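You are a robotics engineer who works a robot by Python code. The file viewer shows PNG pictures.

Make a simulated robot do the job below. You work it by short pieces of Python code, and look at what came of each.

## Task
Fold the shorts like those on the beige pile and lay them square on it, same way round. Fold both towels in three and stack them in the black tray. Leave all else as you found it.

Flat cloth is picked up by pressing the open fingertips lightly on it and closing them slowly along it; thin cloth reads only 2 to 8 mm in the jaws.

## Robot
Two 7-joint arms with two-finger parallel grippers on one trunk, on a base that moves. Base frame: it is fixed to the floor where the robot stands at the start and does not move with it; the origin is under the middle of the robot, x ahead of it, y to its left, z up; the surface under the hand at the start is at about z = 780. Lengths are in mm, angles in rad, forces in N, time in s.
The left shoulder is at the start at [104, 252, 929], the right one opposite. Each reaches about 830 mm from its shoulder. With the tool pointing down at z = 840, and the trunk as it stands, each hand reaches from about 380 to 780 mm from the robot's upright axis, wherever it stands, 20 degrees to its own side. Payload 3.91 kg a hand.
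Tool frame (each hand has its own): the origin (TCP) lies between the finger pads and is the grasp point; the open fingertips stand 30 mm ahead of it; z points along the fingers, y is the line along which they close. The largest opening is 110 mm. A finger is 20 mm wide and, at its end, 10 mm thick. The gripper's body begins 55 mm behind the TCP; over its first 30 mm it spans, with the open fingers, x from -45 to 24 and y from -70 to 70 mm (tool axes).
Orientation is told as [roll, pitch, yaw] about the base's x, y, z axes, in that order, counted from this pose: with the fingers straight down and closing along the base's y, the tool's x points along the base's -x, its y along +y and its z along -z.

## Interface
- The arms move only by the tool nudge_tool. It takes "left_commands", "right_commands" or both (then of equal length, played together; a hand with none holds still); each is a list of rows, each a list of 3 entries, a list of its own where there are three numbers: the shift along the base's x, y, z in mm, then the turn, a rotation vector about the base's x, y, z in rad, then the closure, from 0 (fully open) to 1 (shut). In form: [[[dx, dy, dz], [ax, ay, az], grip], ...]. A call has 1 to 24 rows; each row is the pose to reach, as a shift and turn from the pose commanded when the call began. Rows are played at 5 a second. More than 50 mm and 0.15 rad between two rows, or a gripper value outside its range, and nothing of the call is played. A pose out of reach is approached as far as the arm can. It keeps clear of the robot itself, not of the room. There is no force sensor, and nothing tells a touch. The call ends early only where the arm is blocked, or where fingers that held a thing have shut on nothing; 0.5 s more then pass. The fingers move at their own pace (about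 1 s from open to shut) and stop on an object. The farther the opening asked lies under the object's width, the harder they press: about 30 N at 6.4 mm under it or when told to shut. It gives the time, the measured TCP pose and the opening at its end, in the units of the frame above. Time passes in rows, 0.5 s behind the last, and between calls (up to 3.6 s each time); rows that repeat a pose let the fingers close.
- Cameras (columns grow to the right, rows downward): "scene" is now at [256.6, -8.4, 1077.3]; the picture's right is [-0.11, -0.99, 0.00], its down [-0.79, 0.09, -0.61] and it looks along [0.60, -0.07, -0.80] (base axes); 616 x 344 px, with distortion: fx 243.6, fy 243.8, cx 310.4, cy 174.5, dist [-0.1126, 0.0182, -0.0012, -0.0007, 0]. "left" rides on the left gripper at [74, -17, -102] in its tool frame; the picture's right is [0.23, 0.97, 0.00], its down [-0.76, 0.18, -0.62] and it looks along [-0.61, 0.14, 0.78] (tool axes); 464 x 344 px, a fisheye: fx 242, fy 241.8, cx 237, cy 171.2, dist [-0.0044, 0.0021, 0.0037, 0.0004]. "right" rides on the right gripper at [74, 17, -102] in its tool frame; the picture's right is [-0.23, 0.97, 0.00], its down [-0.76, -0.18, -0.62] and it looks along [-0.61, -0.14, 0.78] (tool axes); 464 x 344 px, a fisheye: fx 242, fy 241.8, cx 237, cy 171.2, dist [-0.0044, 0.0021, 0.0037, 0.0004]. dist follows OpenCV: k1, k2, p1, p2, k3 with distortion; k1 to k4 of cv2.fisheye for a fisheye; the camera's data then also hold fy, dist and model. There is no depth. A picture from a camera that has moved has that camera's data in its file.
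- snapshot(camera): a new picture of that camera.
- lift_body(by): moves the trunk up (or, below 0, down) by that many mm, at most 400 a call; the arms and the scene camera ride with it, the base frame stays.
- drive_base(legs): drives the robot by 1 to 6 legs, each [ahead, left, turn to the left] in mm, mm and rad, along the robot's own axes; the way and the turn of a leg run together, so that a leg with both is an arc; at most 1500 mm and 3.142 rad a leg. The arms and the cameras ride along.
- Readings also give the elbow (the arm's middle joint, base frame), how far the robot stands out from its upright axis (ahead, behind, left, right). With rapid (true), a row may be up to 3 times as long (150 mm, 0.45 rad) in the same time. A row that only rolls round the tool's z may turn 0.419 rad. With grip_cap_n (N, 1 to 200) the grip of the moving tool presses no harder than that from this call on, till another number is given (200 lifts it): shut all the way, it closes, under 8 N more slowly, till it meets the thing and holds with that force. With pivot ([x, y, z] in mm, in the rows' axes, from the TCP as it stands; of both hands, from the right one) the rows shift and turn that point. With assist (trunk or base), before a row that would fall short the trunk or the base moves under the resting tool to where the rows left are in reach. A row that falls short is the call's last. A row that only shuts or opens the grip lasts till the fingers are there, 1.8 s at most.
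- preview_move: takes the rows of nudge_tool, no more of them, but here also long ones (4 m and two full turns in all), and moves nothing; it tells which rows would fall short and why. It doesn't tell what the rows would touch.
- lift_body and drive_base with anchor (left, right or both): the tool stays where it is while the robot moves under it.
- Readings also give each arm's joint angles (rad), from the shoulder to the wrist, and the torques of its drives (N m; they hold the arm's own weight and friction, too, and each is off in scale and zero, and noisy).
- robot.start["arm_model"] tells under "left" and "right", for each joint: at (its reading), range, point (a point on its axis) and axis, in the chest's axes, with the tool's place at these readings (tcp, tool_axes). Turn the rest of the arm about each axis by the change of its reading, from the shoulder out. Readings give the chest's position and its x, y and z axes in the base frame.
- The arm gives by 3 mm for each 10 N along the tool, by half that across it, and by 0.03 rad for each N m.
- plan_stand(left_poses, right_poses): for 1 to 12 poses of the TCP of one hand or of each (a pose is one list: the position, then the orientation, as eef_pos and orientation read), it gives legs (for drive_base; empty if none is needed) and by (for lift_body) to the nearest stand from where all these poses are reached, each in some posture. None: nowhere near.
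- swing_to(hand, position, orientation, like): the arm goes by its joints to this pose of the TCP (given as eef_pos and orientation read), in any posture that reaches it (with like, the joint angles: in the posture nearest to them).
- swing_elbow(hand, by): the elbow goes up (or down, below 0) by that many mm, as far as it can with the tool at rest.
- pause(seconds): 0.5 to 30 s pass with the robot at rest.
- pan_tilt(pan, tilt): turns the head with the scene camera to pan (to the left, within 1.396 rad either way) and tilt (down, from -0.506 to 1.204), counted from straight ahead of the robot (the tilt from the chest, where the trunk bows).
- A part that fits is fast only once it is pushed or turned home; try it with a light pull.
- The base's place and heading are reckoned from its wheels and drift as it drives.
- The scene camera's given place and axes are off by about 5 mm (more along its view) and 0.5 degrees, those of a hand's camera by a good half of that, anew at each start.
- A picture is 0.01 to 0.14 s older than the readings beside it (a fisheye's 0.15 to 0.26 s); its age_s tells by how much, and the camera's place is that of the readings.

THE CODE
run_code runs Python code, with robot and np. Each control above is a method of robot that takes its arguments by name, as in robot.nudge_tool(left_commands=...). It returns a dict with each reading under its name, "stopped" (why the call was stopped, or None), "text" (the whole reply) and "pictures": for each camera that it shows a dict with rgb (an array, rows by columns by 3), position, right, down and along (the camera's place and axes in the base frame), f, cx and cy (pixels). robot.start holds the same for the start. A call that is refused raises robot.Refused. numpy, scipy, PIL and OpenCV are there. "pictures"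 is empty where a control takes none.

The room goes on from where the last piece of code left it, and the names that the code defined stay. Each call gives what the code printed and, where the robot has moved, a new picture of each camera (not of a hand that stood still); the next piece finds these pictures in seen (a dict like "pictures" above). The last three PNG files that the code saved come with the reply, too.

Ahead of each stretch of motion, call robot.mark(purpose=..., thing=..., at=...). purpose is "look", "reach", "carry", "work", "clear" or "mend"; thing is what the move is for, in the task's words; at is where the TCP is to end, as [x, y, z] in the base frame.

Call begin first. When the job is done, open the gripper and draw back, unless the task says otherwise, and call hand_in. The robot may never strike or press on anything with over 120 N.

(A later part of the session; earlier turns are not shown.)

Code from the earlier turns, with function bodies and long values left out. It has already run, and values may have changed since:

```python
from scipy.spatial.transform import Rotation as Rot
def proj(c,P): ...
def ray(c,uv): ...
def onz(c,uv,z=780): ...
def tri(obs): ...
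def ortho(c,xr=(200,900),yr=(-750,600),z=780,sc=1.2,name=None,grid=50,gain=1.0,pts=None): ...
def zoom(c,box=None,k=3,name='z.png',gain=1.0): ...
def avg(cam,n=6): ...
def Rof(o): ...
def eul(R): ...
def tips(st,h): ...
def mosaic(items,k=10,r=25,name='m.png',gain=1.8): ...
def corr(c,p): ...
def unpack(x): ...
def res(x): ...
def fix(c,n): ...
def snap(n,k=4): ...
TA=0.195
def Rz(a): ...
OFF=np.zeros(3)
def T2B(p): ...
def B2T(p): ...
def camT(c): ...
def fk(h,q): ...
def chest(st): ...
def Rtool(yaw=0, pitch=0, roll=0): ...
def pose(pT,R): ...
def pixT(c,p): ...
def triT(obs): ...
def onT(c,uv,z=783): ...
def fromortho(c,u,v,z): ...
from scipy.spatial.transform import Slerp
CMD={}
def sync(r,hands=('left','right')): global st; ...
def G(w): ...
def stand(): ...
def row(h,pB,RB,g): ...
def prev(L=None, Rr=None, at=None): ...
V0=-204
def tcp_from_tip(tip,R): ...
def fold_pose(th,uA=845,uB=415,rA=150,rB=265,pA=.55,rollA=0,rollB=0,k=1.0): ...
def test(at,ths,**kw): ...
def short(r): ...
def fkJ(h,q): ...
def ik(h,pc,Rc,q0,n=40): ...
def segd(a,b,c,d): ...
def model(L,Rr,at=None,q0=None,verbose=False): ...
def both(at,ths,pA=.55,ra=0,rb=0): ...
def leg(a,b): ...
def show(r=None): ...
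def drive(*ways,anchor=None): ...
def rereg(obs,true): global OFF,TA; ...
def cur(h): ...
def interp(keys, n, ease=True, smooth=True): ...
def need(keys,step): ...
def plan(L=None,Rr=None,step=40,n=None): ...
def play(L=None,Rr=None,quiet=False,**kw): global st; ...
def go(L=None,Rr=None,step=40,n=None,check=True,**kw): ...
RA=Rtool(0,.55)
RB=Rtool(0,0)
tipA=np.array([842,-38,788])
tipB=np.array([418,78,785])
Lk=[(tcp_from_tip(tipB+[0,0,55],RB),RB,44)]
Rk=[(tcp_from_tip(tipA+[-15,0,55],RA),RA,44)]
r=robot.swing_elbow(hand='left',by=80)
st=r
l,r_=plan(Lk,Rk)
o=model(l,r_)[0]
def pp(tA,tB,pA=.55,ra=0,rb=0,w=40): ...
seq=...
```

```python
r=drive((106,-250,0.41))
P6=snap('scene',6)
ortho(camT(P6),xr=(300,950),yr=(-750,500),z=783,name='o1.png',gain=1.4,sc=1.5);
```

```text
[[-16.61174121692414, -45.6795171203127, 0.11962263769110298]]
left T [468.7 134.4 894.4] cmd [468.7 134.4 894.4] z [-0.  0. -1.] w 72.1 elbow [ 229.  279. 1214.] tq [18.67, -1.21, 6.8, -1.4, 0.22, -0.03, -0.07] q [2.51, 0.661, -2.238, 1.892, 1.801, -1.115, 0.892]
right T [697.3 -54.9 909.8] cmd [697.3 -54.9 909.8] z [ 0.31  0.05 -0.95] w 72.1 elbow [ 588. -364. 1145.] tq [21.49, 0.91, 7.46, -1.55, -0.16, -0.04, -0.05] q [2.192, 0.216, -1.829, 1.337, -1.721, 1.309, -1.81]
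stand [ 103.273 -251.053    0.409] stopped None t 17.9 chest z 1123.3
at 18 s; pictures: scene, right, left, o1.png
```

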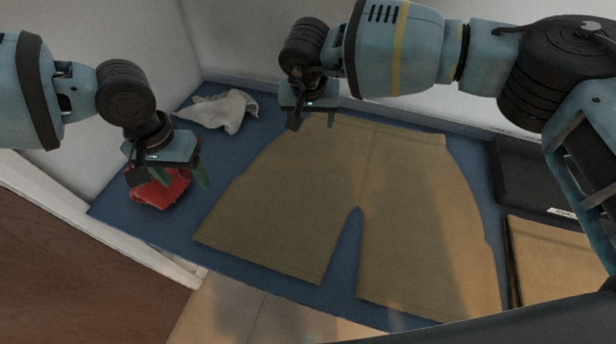

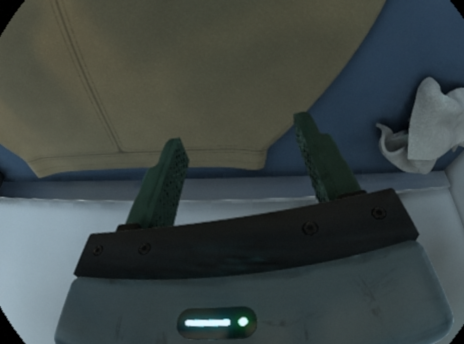

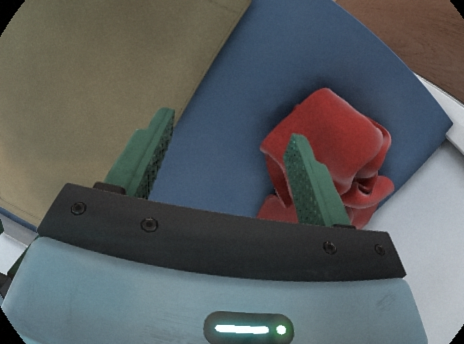

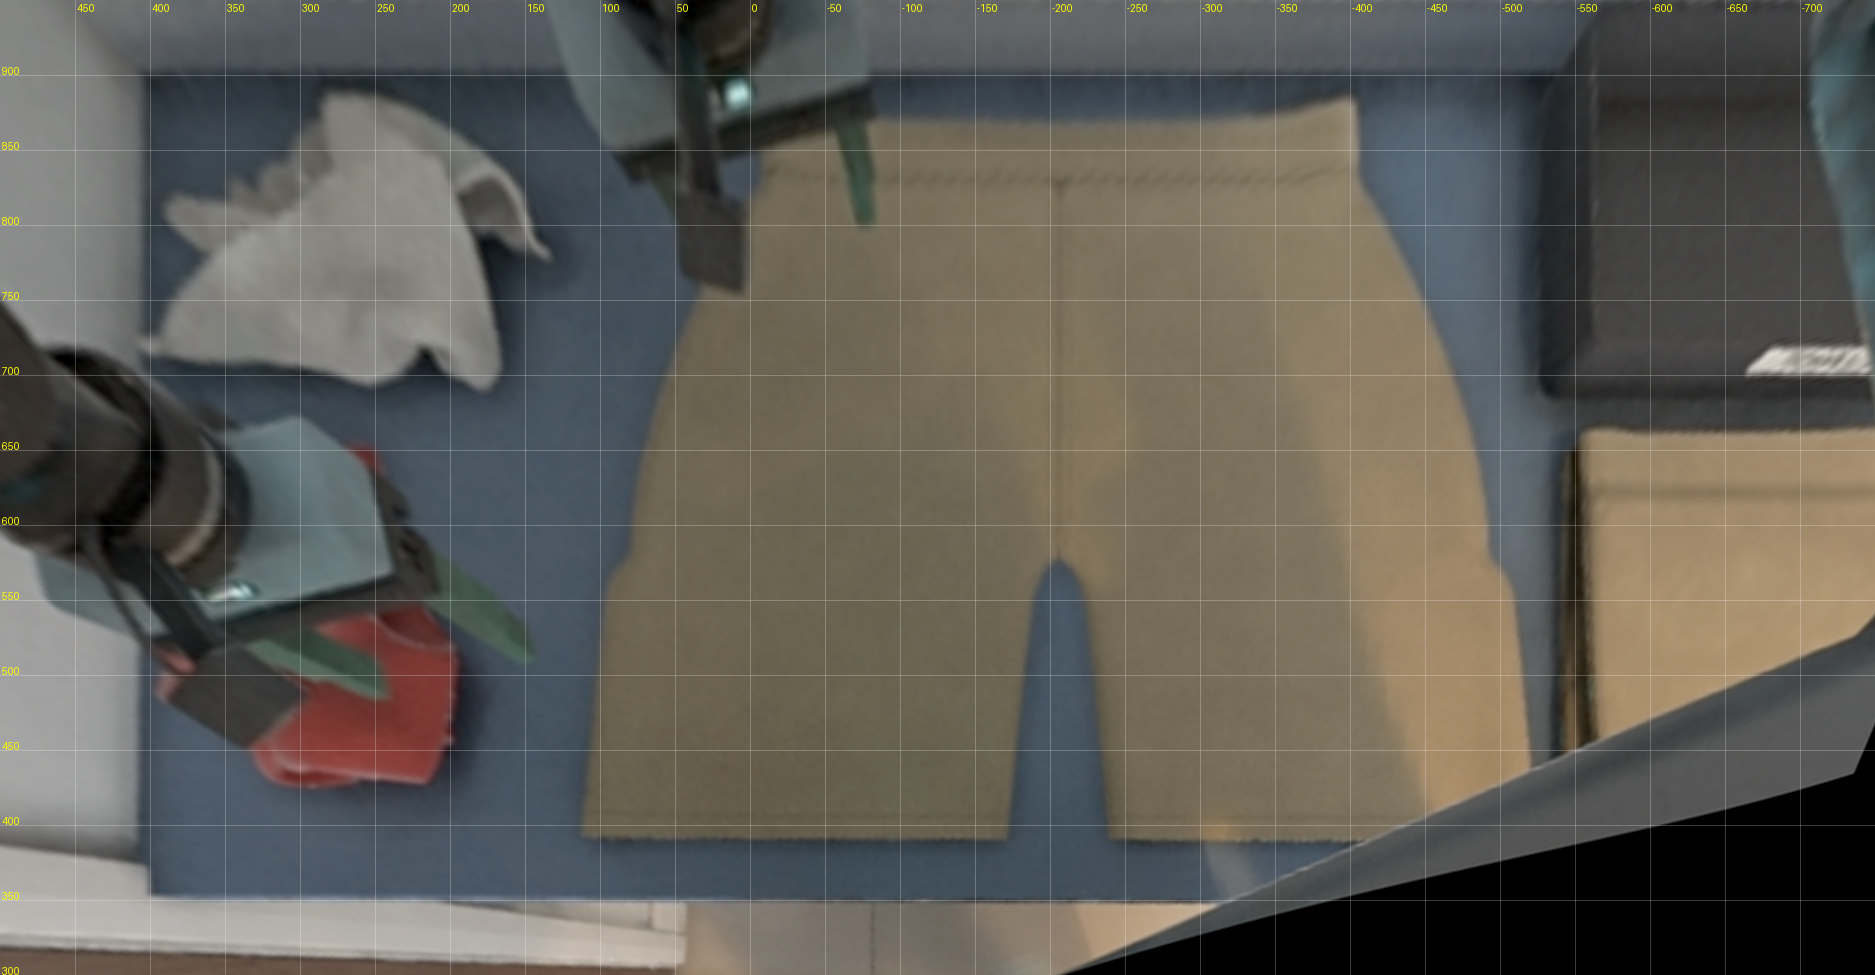

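```python
R7=snap('right',4);L7=snap('left',4)
tipA=np.array([842,-38,788.]);tipB=np.array([418,78,785.])
robot.mark(purpose="reach",thing="shorts",at=list(T2B(tcp_from_tip(tipB,RB))))
go([(tcp_from_tip(tipB+[3,3,50],RB),RB,48),(tcp_from_tip(tipB+[0,0,22],RB),RB,44)],[(tcp_from_tip(tipA+[-22,0,50],RA),RA,48),(tcp_from_tip(tipA+[-3,0,24],RA),RA,44)],step=30)
R8=snap('right',4);L8=snap('left',4)
zoom(R8,(120,40,360,220),k=6,name='z1.png',gain=1.5);zoom(L8,(120,20,360,220),k=6,name='z2.png',gain=1.5)
```

```text
left T [417.4  78.2 837. ] cmd [418.  78. 837.] z [ 0. -0. -1.] w 44.0 elbow [ 240.  283. 1177.] tq [16.96, 0.47, 6.48, 0.32, 0.09, 0.05, -0.03] q [2.365, 0.661, -2.21, 2.11, 1.543, -1.061, 0.965]
right T [823.  -37.9 837.7] cmd [823.3 -38.  837.6] z [ 0.52 -0.   -0.86] w 43.4 elbow [ 549. -281. 1072.] tq [24.16, 0.09, 4.02, -1.97, -0.4, -0.11, -0.01] q [1.976, -0.063, -1.904, 0.585, -1.881, 1.084, -1.897]
stand [ 103.336 -251.267    0.409] stopped None t 19.8 chest z 1123.5
at 20 s; pictures: scene, right, left, z1.png, z2.png
```

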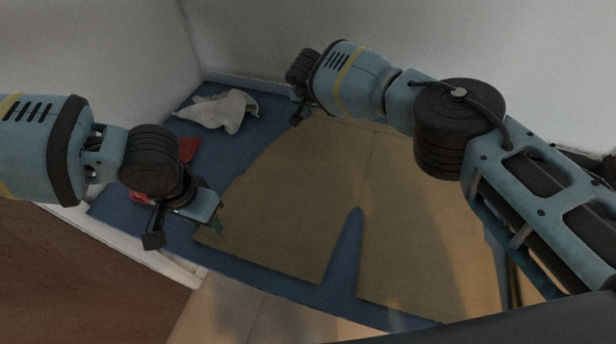

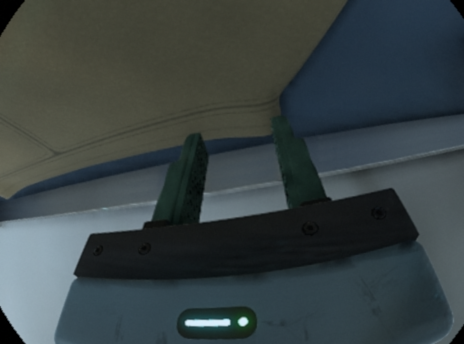

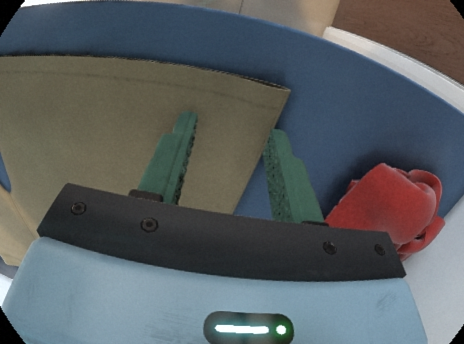

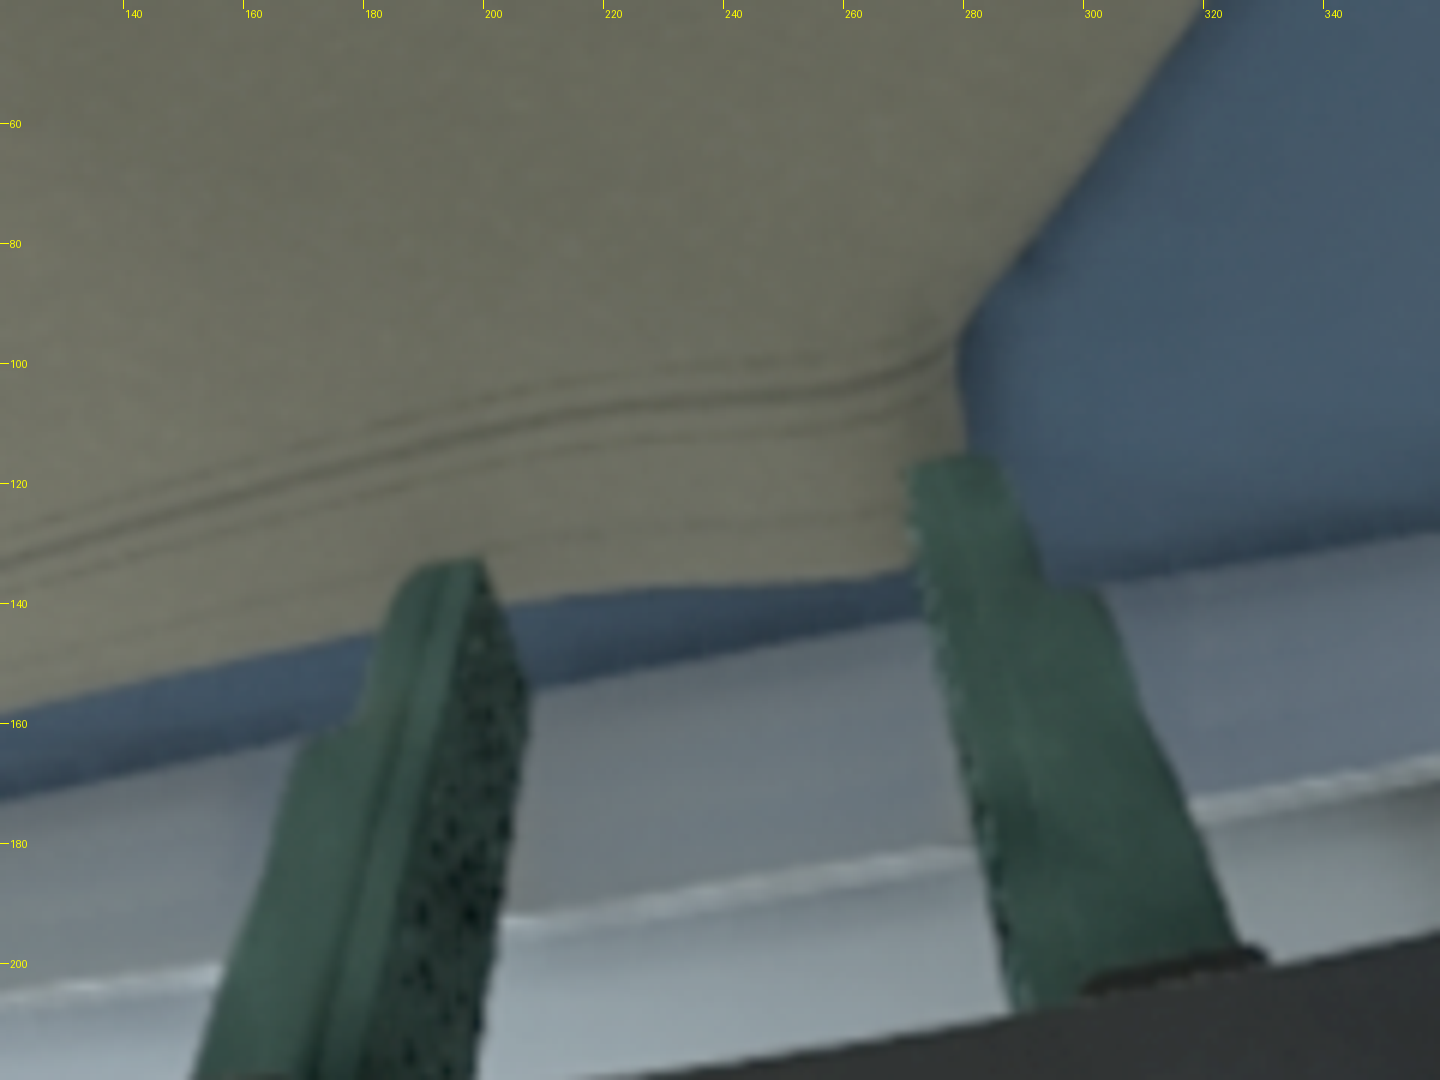

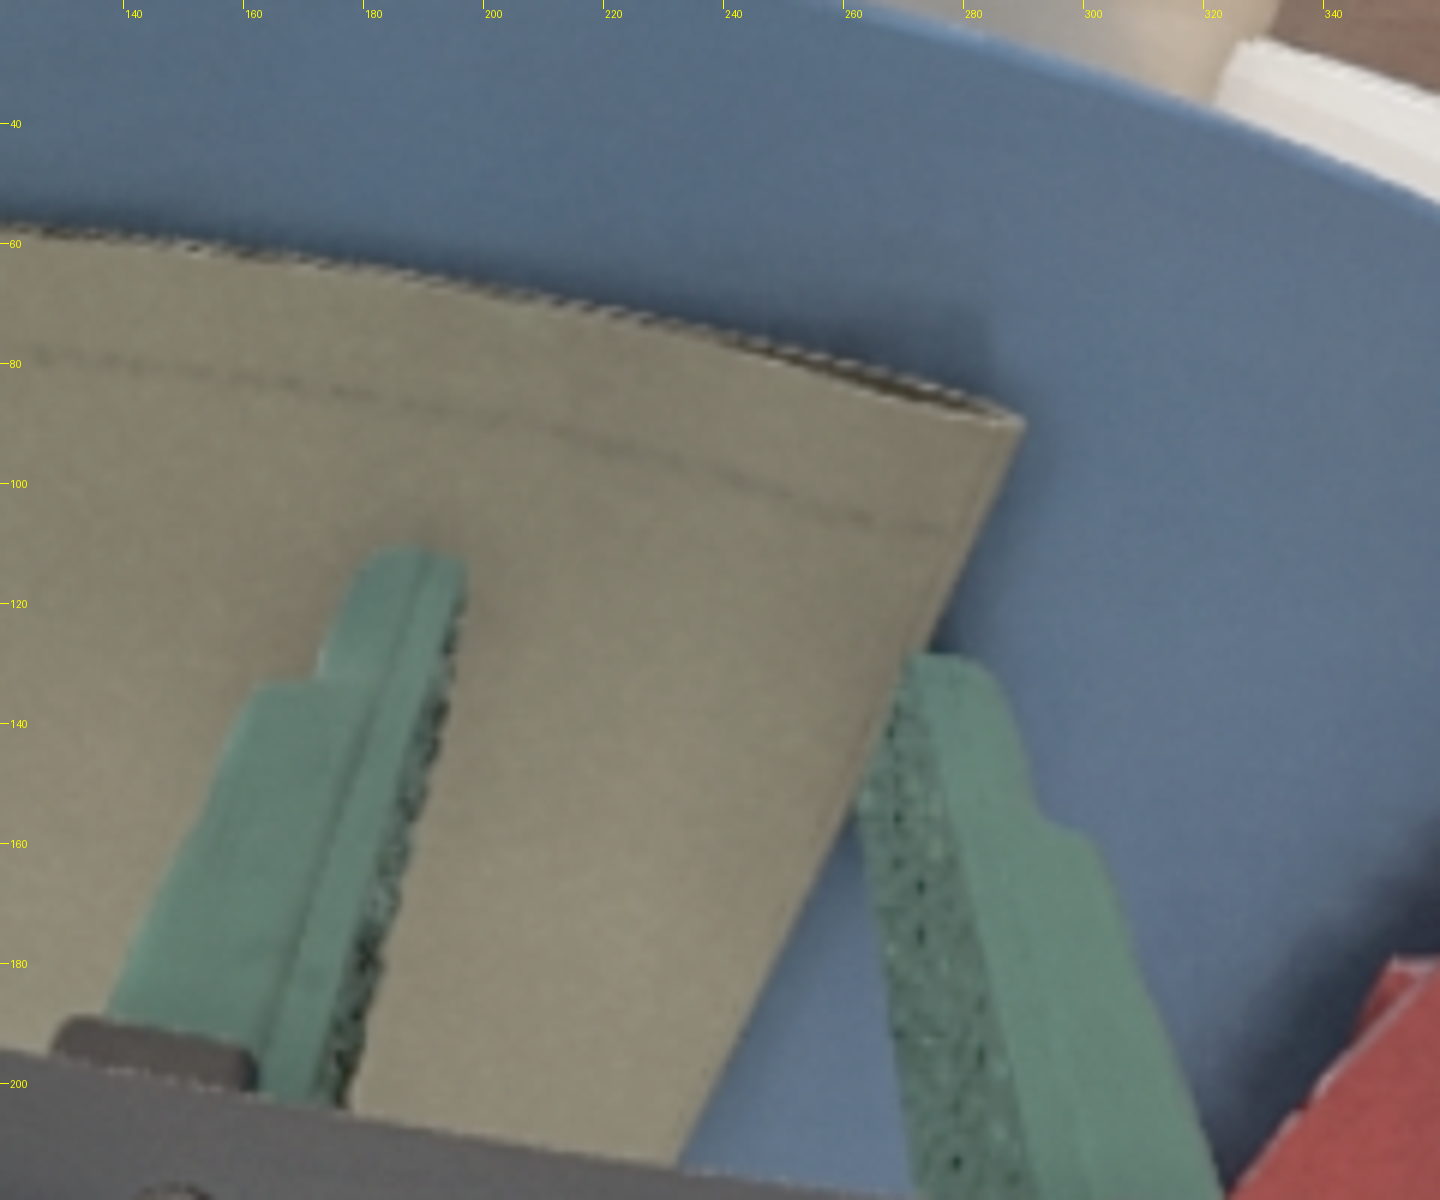

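```python
mosaic([(R7,[(121,152)]),(R8,[(55,154)]),(R7,[(268,149)]),(R8,[(279,97)]),(L7,[(247,6)]),(L8,[(280,108)]),(L7,[(261,148)]),(L8,[(353,180)])],k=9,r=25)
ortho(camT(R8),xr=(740,920),yr=(-230,60),z=786,name='o1.png',gain=1.5,sc=4,grid=20)
ortho(camT(L8),xr=(340,520),yr=(-60,200),z=785,name='o2.png',gain=1.3,sc=4,grid=20);
print(triT([(R7,(121,152)),(R8,(55,154))]),triT([(R7,(268,149)),(R8,(279,97))]),triT([(L7,(247,6)),(L8,(280,108))]),triT([(L7,(261,148)),(L8,(353,180))]))
```

```text
(array([ 829.8, -203. ,  790. ]), [[0.0, 0.3], [-0.2, -0.4]]) (array([833.1,  -7.5, 790.4]), [[0.1, 0.3], [-0.4, -0.6]]) (array([397.5, 108.1, 794.8]), [[-3.7, 0.2], [4.2, -1.0]]) (array([480.7, 193.5, 785.7]), [[20.1, -20.5], [-17.0, 24.2]])
at 20 s; pictures: m.png, o1.png, o2.png
```

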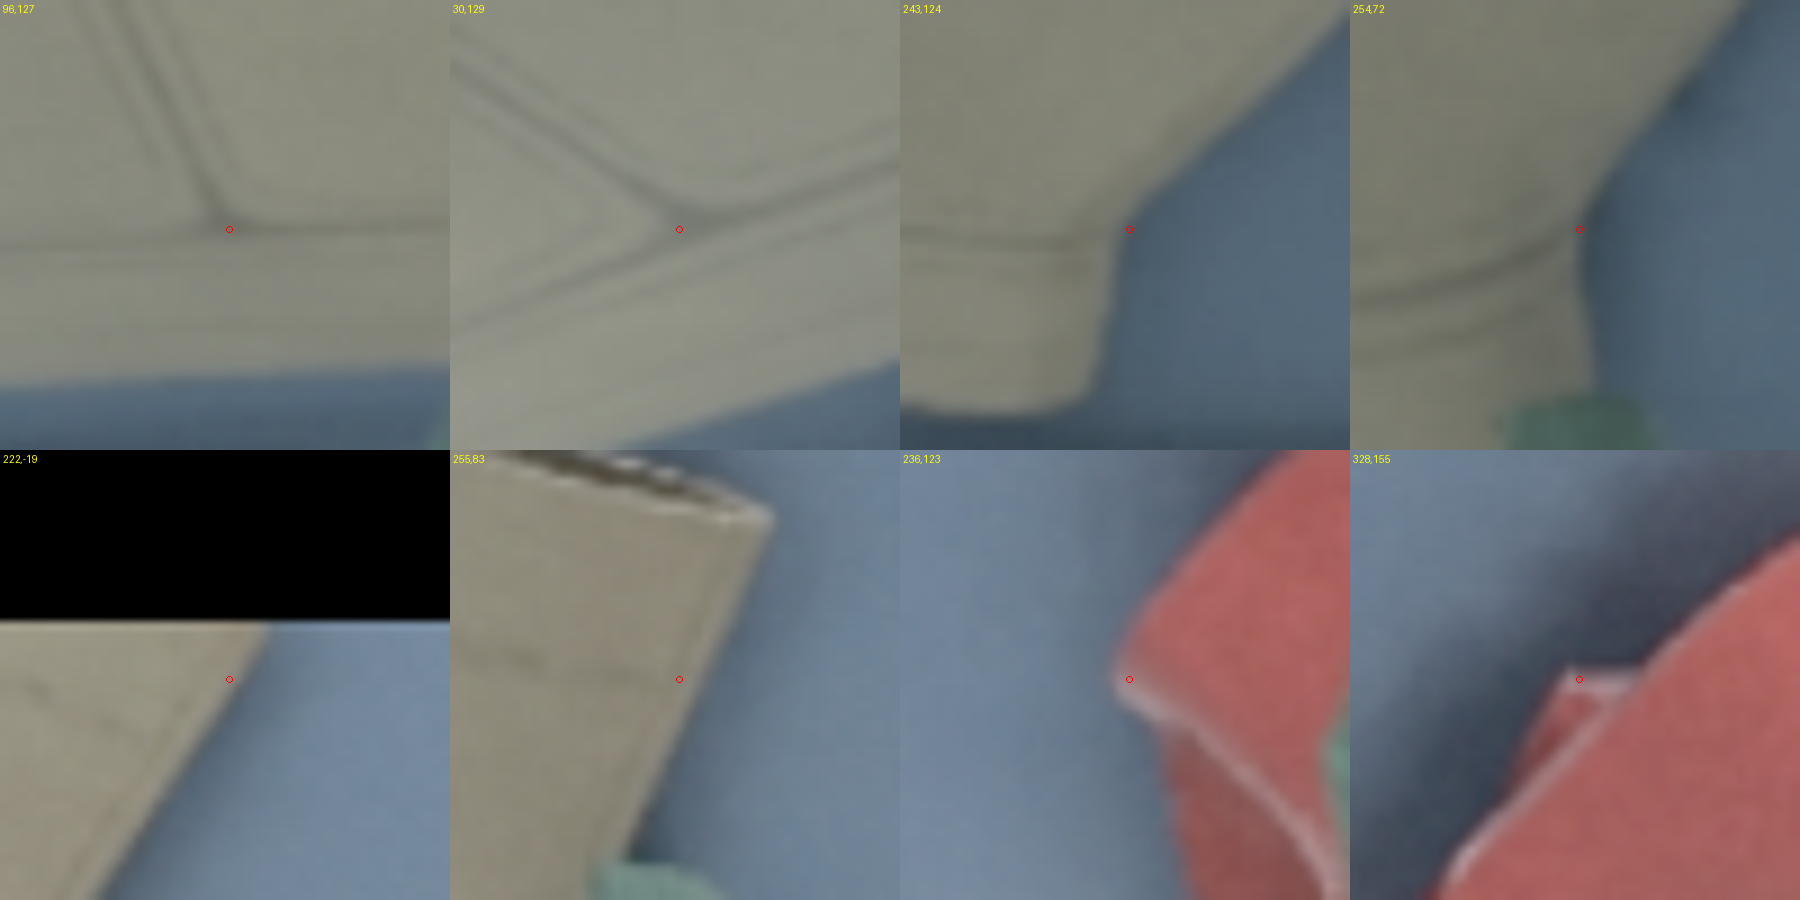

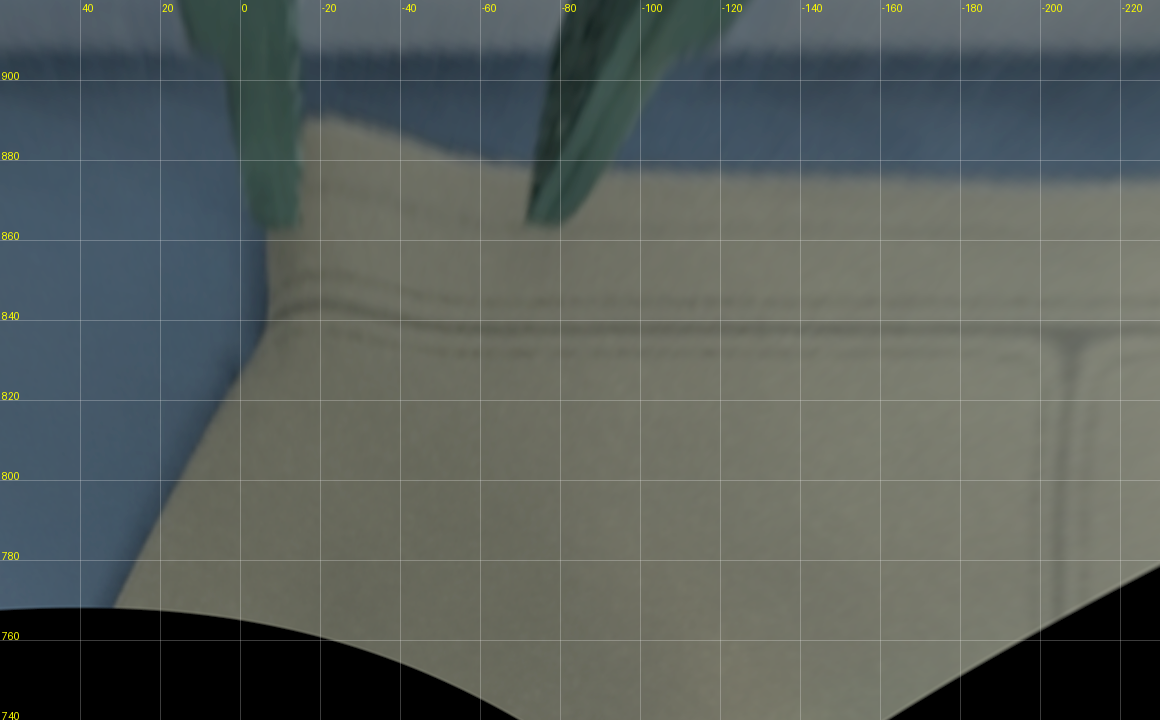

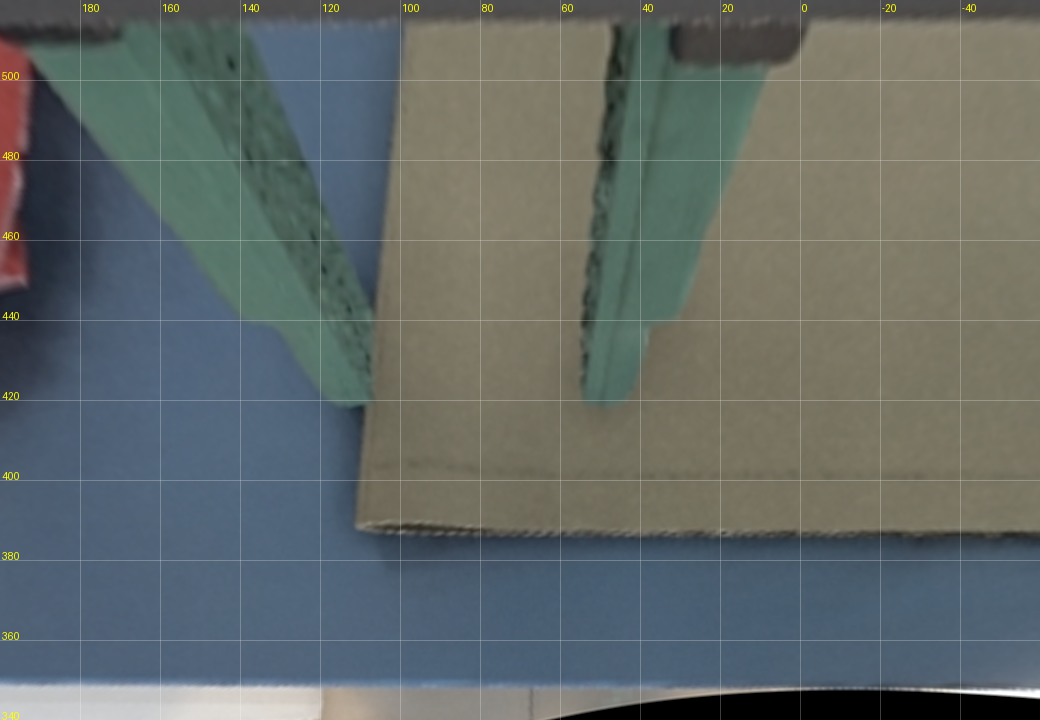

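```python
def jac(h,r):
    cp,cR=chest(r);p,R,pts,J=fkJ(h,r[h+'_joint angles']);return (cR@J[:3])*0.3   # m per rad
def fz(h,r,r0):
    J=jac(h,r);d=np.array(r[h+'_joint torques'])-np.array(r0[h+'_joint torques'])
    return -float(J[2,:4]@d[:4]/(J[2,:4]@J[2,:4]))
def hold(h,d=(0,0,0),w=None):
    p,R,w0=cur(h);return (p+np.array(d,float),R,w0 if w is None else w)
tipA=np.array([846,-38,798.]);tipB=np.array([418,76,788.])
go([(tcp_from_tip(tipB,RB),RB,44)],[(tcp_from_tip(tipA,RA),RA,44)],step=12)
r0=st
for i in range(3):
    r=play([hold('left',(0,0,-2.5))],[hold('right',(0,0,-2.5))],quiet=True)
    print([(h,round(cur(h)[0][2],1),r[h+'_eef_pos'][2],round(fz(h,r,r0),1)) for h in('left','right')])
    if max(fz(h,r,r0) for h in('left','right'))>6:break
```

```text
left T [417.8  76.  817.7] cmd [418.  76. 818.] z [ 0. -0. -1.] w 44.0 elbow [ 246.  284. 1158.] tq [17.92, 0.89, 6.64, 0.64, 0.21, -0.06, -0.1] q [2.293, 0.658, -2.189, 2.091, 1.484, -1.065, 0.986]
right T [830.3 -38.4 823.7] cmd [830.3 -38.  823.6] z [ 0.52 -0.   -0.86] w 43.4 elbow [ 537. -265. 1058.] tq [23.22, -1.31, 3.44, -2.28, -0.17, -0.23, -0.08] q [1.929, -0.12, -1.894, 0.435, -1.868, 1.045, -1.977]
stand [ 103.336 -251.267    0.409] stopped None t 21.1 chest z 1123.7
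[('left', np.float64(815.5), 815.4, 1.7), ('right', np.float64(821.1), 821.0, 0.0)]
[('left', np.float64(813.0), 812.9, 1.5), ('right', np.float64(818.6), 818.9, 0.4)]
[('left', np.float64(810.5), 810.3, 2.3), ('right', np.float64(816.1), 817.2, 2.4)]
at 23 s; pictures: scene, right, left
```

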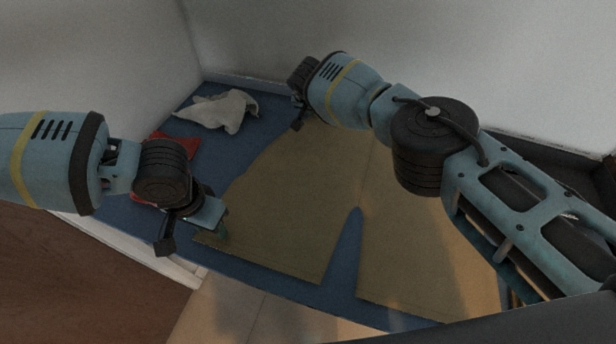

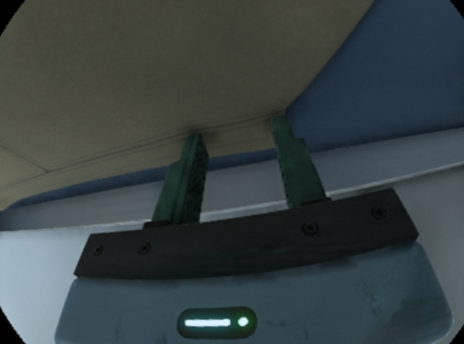

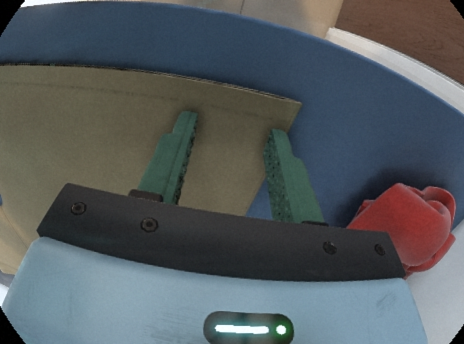

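```python
for i in range(3):
    dl=-2.0 if fz('left',r,r0)<6 else 0; dr=-1.5 if fz('right',r,r0)<5 else 0
    if dl==0 and dr==0:break
    r=play([hold('left',(0,0,dl))],[hold('right',(0,0,dr))],quiet=True)
    print([(h,round(cur(h)[0][2],1),r[h+'_eef_pos'][2],round(fz(h,r,r0),1)) for h in('left','right')])
show()
```

```text
[('left', np.float64(808.5), 809.4, 1.5), ('right', np.float64(814.6), 816.9, 4.3)]
[('left', np.float64(806.5), 809.0, 9.7), ('right', np.float64(813.1), 816.7, 6.8)]
left T [417.6  75.9 809. ] cmd [418.   76.  806.5] z [ 0. -0. -1.] w 43.9 elbow [ 247.  284. 1152.] tq [13.78, 0.04, 5.0, 0.52, 0.29, 0.21, -0.07] q [2.271, 0.653, -2.194, 2.08, 1.459, -1.052, 0.991]
right T [830.4 -37.9 816.7] cmd [830.3 -38.  813.1] z [ 0.52 -0.   -0.85] w 43.2 elbow [ 530. -259. 1051.] tq [18.57, -1.61, 2.69, -1.61, 0.25, -0.17, -0.11] q [1.906, -0.148, -1.892, 0.372, -1.866, 1.026, -2.004]
stand [ 103.336 -251.267    0.409] stopped None t 23.6 chest z 1123.8
at 24 s; pictures: scene
```

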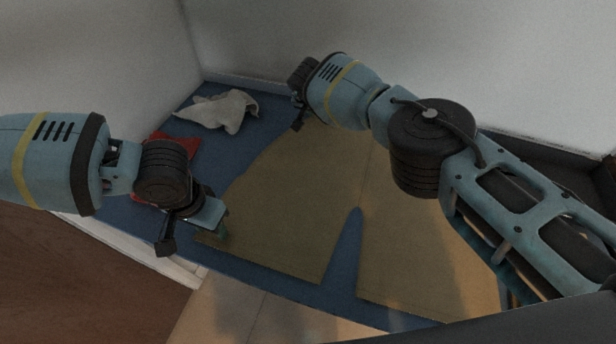

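```python
def pinch_rows(h,d,w0=None):
    # d: unit direction (table frame) in which the TCP goes so that one finger stays put; zero for symmetric
    p,R,w=cur(h);w=w0 or w;d=np.array(d,float)
    ws=list(np.linspace(w,15,int(round((w-15)/6))+1)[1:])
    rows=[(p+d*(w-x)/2,R,x) for x in ws]
    rows+=[(p+d*(w-8)/2,R,0),(p+d*(w-6)/2,R,0),(p+d*(w-6)/2,R,0)]
    return rows
robot.mark(purpose="work",thing="shorts",at=list(T2B(cur('left')[0]+[0,-19,0])))
r=play(pinch_rows('left',(0,-1,0),44),pinch_rows('right',(0,-1,0),44))
Ra=snap('right',3);La=snap('left',3)
zoom(Ra,(120,40,360,220),k=5,name='z1.png',gain=1.5);zoom(La,(120,20,360,220),k=5,name='z2.png',gain=1.5)
```

```text
left T [419.   57.1 809.3] cmd [418.   57.  806.5] z [ 0.01  0.   -1.  ] w 3.4 elbow [ 260.  275. 1151.] tq [14.87, 0.12, 4.83, 1.74, 0.44, 0.04, -0.03] q [2.258, 0.609, -2.173, 2.094, 1.443, -1.063, 1.065]
right T [829.  -54.4 817. ] cmd [830.3 -57.  813.1] z [ 0.52  0.01 -0.85] w 6.5 elbow [ 557. -297. 1064.] tq [18.99, 1.78, 3.17, -2.52, -0.01, 0.57, -0.12] q [1.951, -0.009, -1.92, 0.635, -1.906, 1.035, -1.871]
stand [ 103.354 -251.169    0.409] stopped None t 25.4 chest z 1123.6
at 25 s; pictures: scene, right, left, z1.png, z2.png
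```

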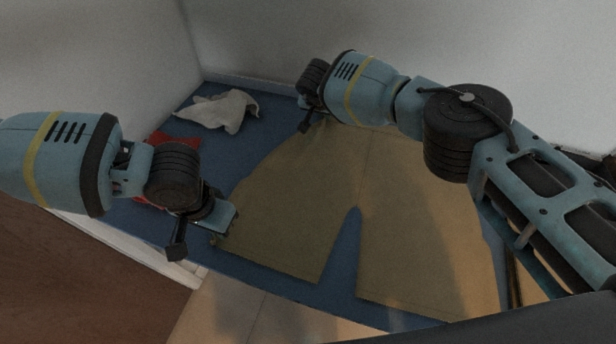

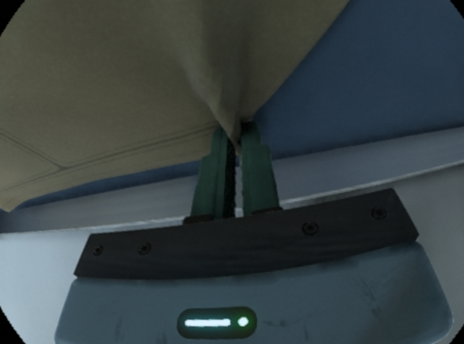

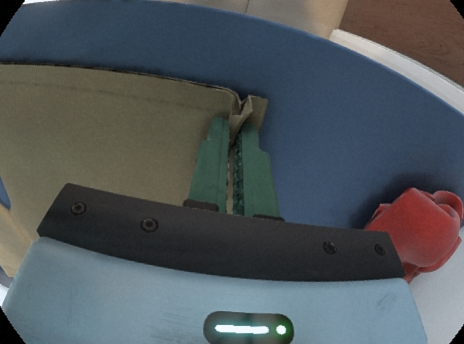

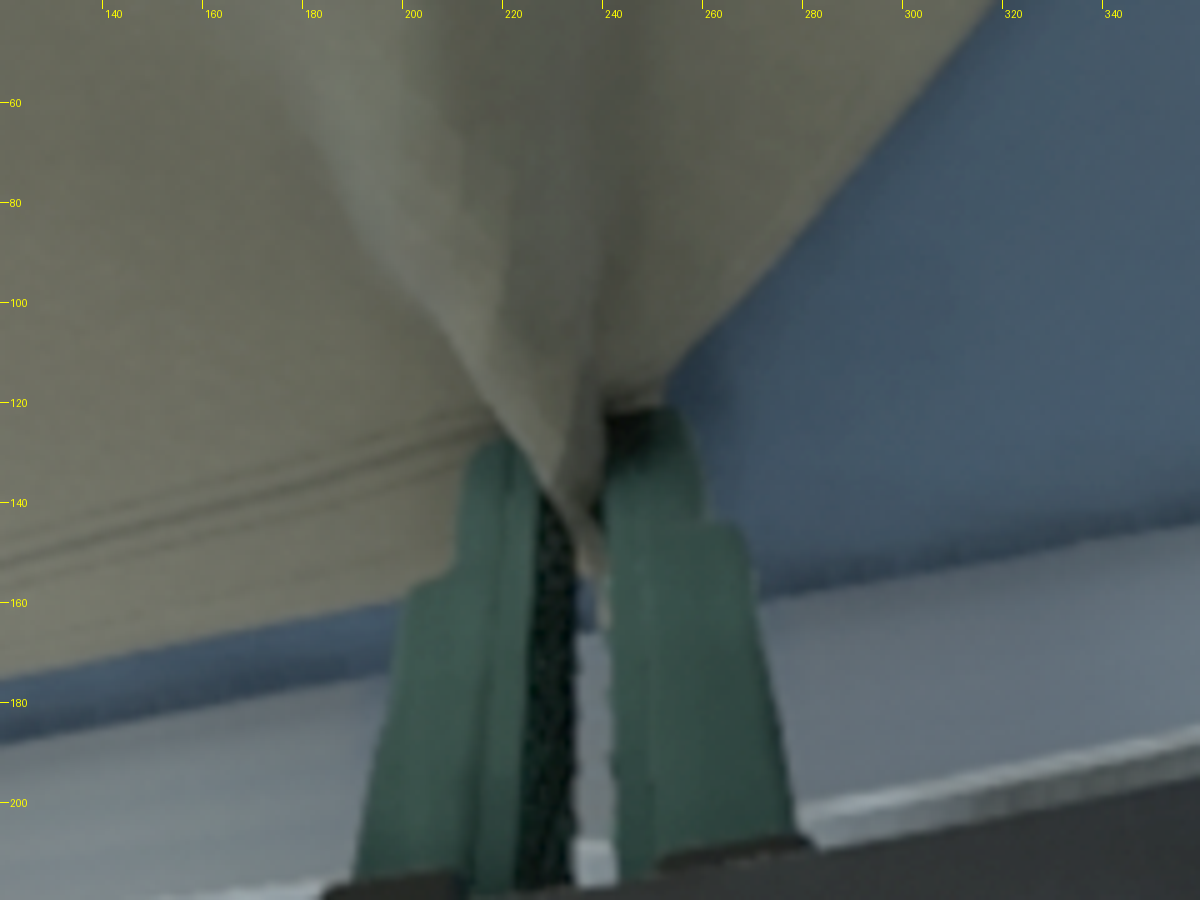

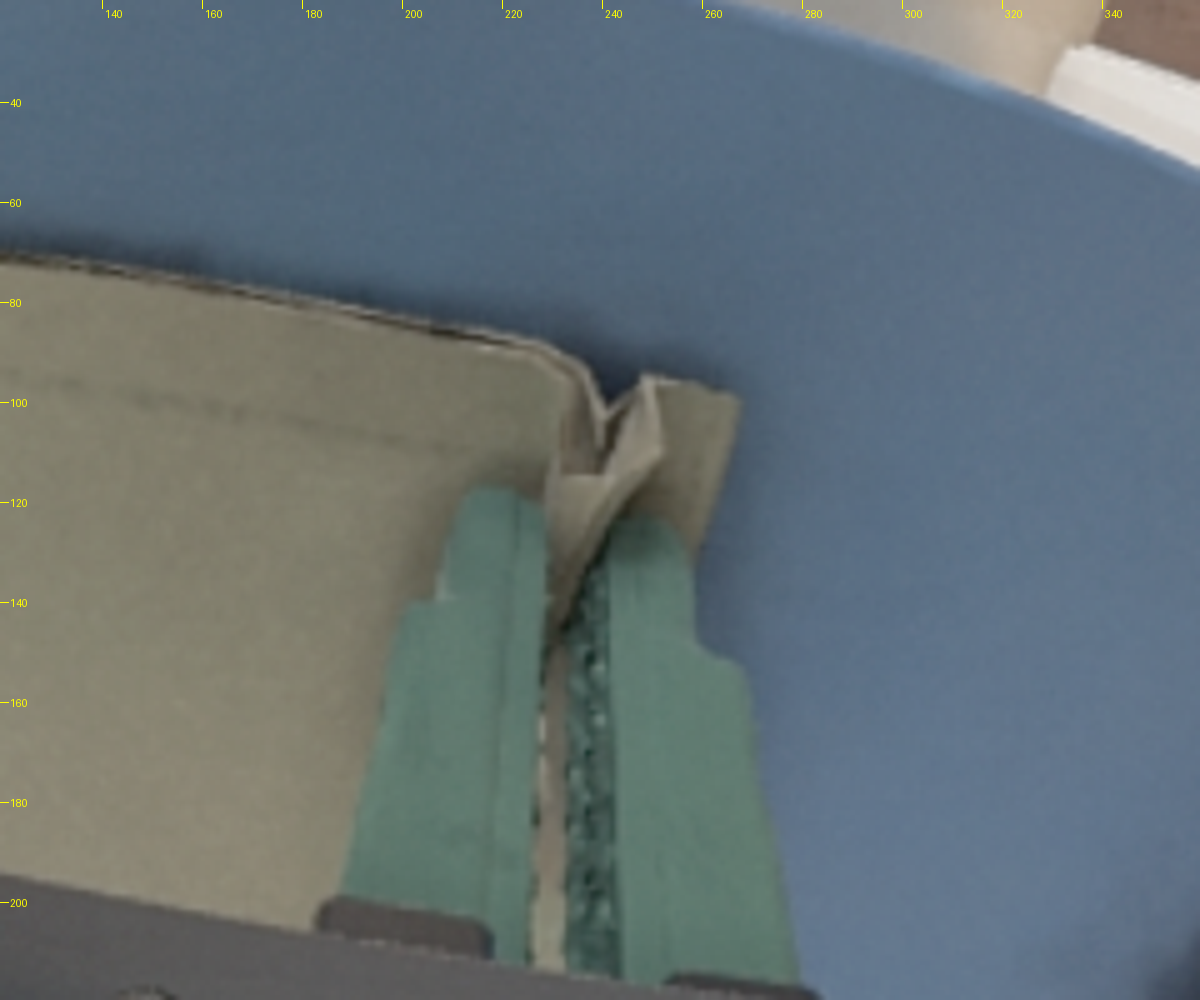

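```python
def arcpts(r,t0,t1,n,z0,u0,u1,k=.96):
    out=[]
    for s_ in np.linspace(0,1,n+1)[1:]:
        t=t0+(t1-t0)*s_;rr=r*(1-(1-k)*min(1,np.sin(t)*3))
        out.append(np.array([u0+(u1-u0)*s_,V0+rr*np.cos(t),z0+rr*np.sin(t)]))
    return out
A_=arcpts(147,0,np.radians(41),4,792,846,843);B_=arcpts(261,0,np.radians(59),4,780,418,423)
robot.mark(purpose="work",thing="shorts",at=list(T2B(tcp_from_tip(B_[-1],RB))))
r=go([(tcp_from_tip(p,RB),RB,0) for p in B_],[(tcp_from_tip(p,RA),RA,0) for p in A_],step=28)
def ride(p,a,b): return Rz(b[2]-a[2])@(np.array(p)-[a[0],a[1],0])+[b[0],b[1],0]
for b in [(105,-540,.5),(120,-540,.5),(115,-535,.48)]:
    print(b,ride(A_[-1],stand(),b)-[0,V0,0],ride(B_[-1],stand(),b)-[0,V0,0])
```

```text
left T [ 422.9  -75.4 1024.6] cmd [ 423.   -75.  1024.8] z [ 0.  0. -1.] w 3.2 elbow [ 288.  196. 1275.] tq [16.33, 2.98, 7.01, -2.25, 0.41, -0.13, -0.1] q [2.618, 0.349, -1.782, 2.072, 2.023, -1.33, 1.203]
right T [826.8 -97.9 910.6] cmd [827.3 -97.5 910.2] z [ 0.52  0.   -0.86] w 6.3 elbow [ 590. -368. 1133.] tq [23.03, 0.04, 6.66, -2.73, -0.43, -0.05, -0.09] q [2.161, 0.227, -1.895, 1.047, -1.885, 1.187, -1.785]
stand [ 103.336 -251.267    0.409] stopped None t 28.2 chest z 1122.8
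(105, -540, 0.5) [ 827.713  -115.9205  884.5831] [ 407.3963 -131.4792  994.7718]
(120, -540, 0.5) [ 842.713  -115.9205  884.5831] [ 422.3963 -131.4792  994.7718]
(115, -535, 0.48) [ 841.9698 -125.4179  884.5831] [ 421.426  -132.5676  994.7718]
at 28 s; pictures: scene, right, left
```

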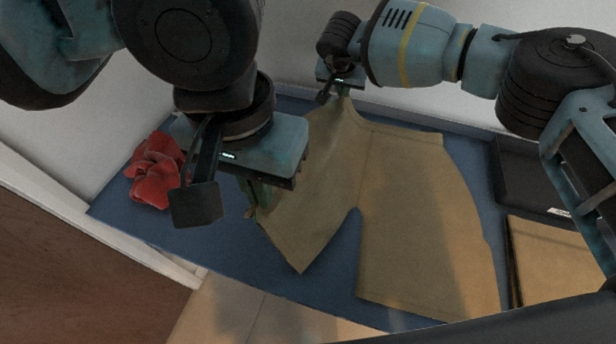

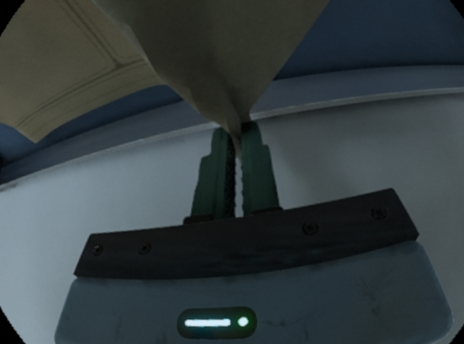

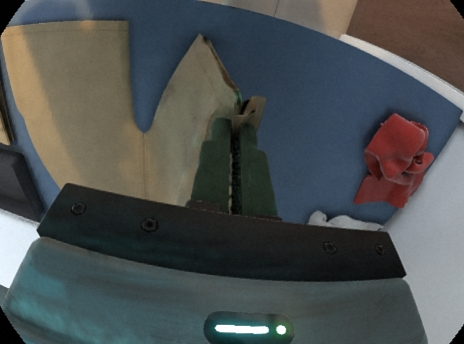

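```python
P7=snap('scene',4);ortho(camT(P7),xr=(300,950),yr=(-750,300),z=783,name='o1.png',gain=1.4,sc=1.3)
at=(118,-535,.505)
seq=[pp([843,-313,885],[423,-332,995]),pp([843,-335,850],[422,-430,900],ra=.2),pp([846,-348,802],[418,-465,792],ra=.4),pp([832,-348,850],[418,-465,850],ra=.4)]
L=[p[0] for p in seq];Rr=[p[1] for p in seq];m=short(prev(L,Rr,at));print(m,model(L,Rr,at)[0])
if m=='ok':
    robot.mark(purpose="work",thing="shorts",at=list(T2B([421,-332,1025])))
    r=drive(at)
    P8=snap('scene',4);ortho(camT(P8),xr=(300,950),yr=(-900,300),z=783,name='o2.png',gain=1.4,sc=1.4)
```

```text
ok [(273, 0, 0, -74), (262, 0, 0, -158), (263, 0, 0, -210), (256, 0, 0, -198)]
[[-112.13185441151745, -261.1653102675067, 0.09562263769110302]]
left T [ 419.1 -324.4 1024.4] cmd [ 419.1 -324.4 1024.4] z [ 0.  0. -1.] w 3.2 elbow [ 258.  -68. 1275.] tq [16.24, 2.1, 6.78, -2.44, 0.55, -0.12, -0.02] q [2.618, 0.351, -1.782, 2.072, 2.021, -1.328, 1.201]
right T [ 822.8 -306.5  910. ] cmd [ 822.8 -306.5  910. ] z [ 0.51  0.05 -0.86] w 6.3 elbow [ 614. -598. 1133.] tq [23.49, 0.35, 6.41, -2.71, -0.52, -0.12, -0.06] q [2.161, 0.225, -1.895, 1.045, -1.883, 1.187, -1.785]
stand [ 122.191 -529.887    0.511] stopped None t 33.3 chest z 1122.7
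at 34 s; pictures: scene, right, left, o1.png, o2.png
```

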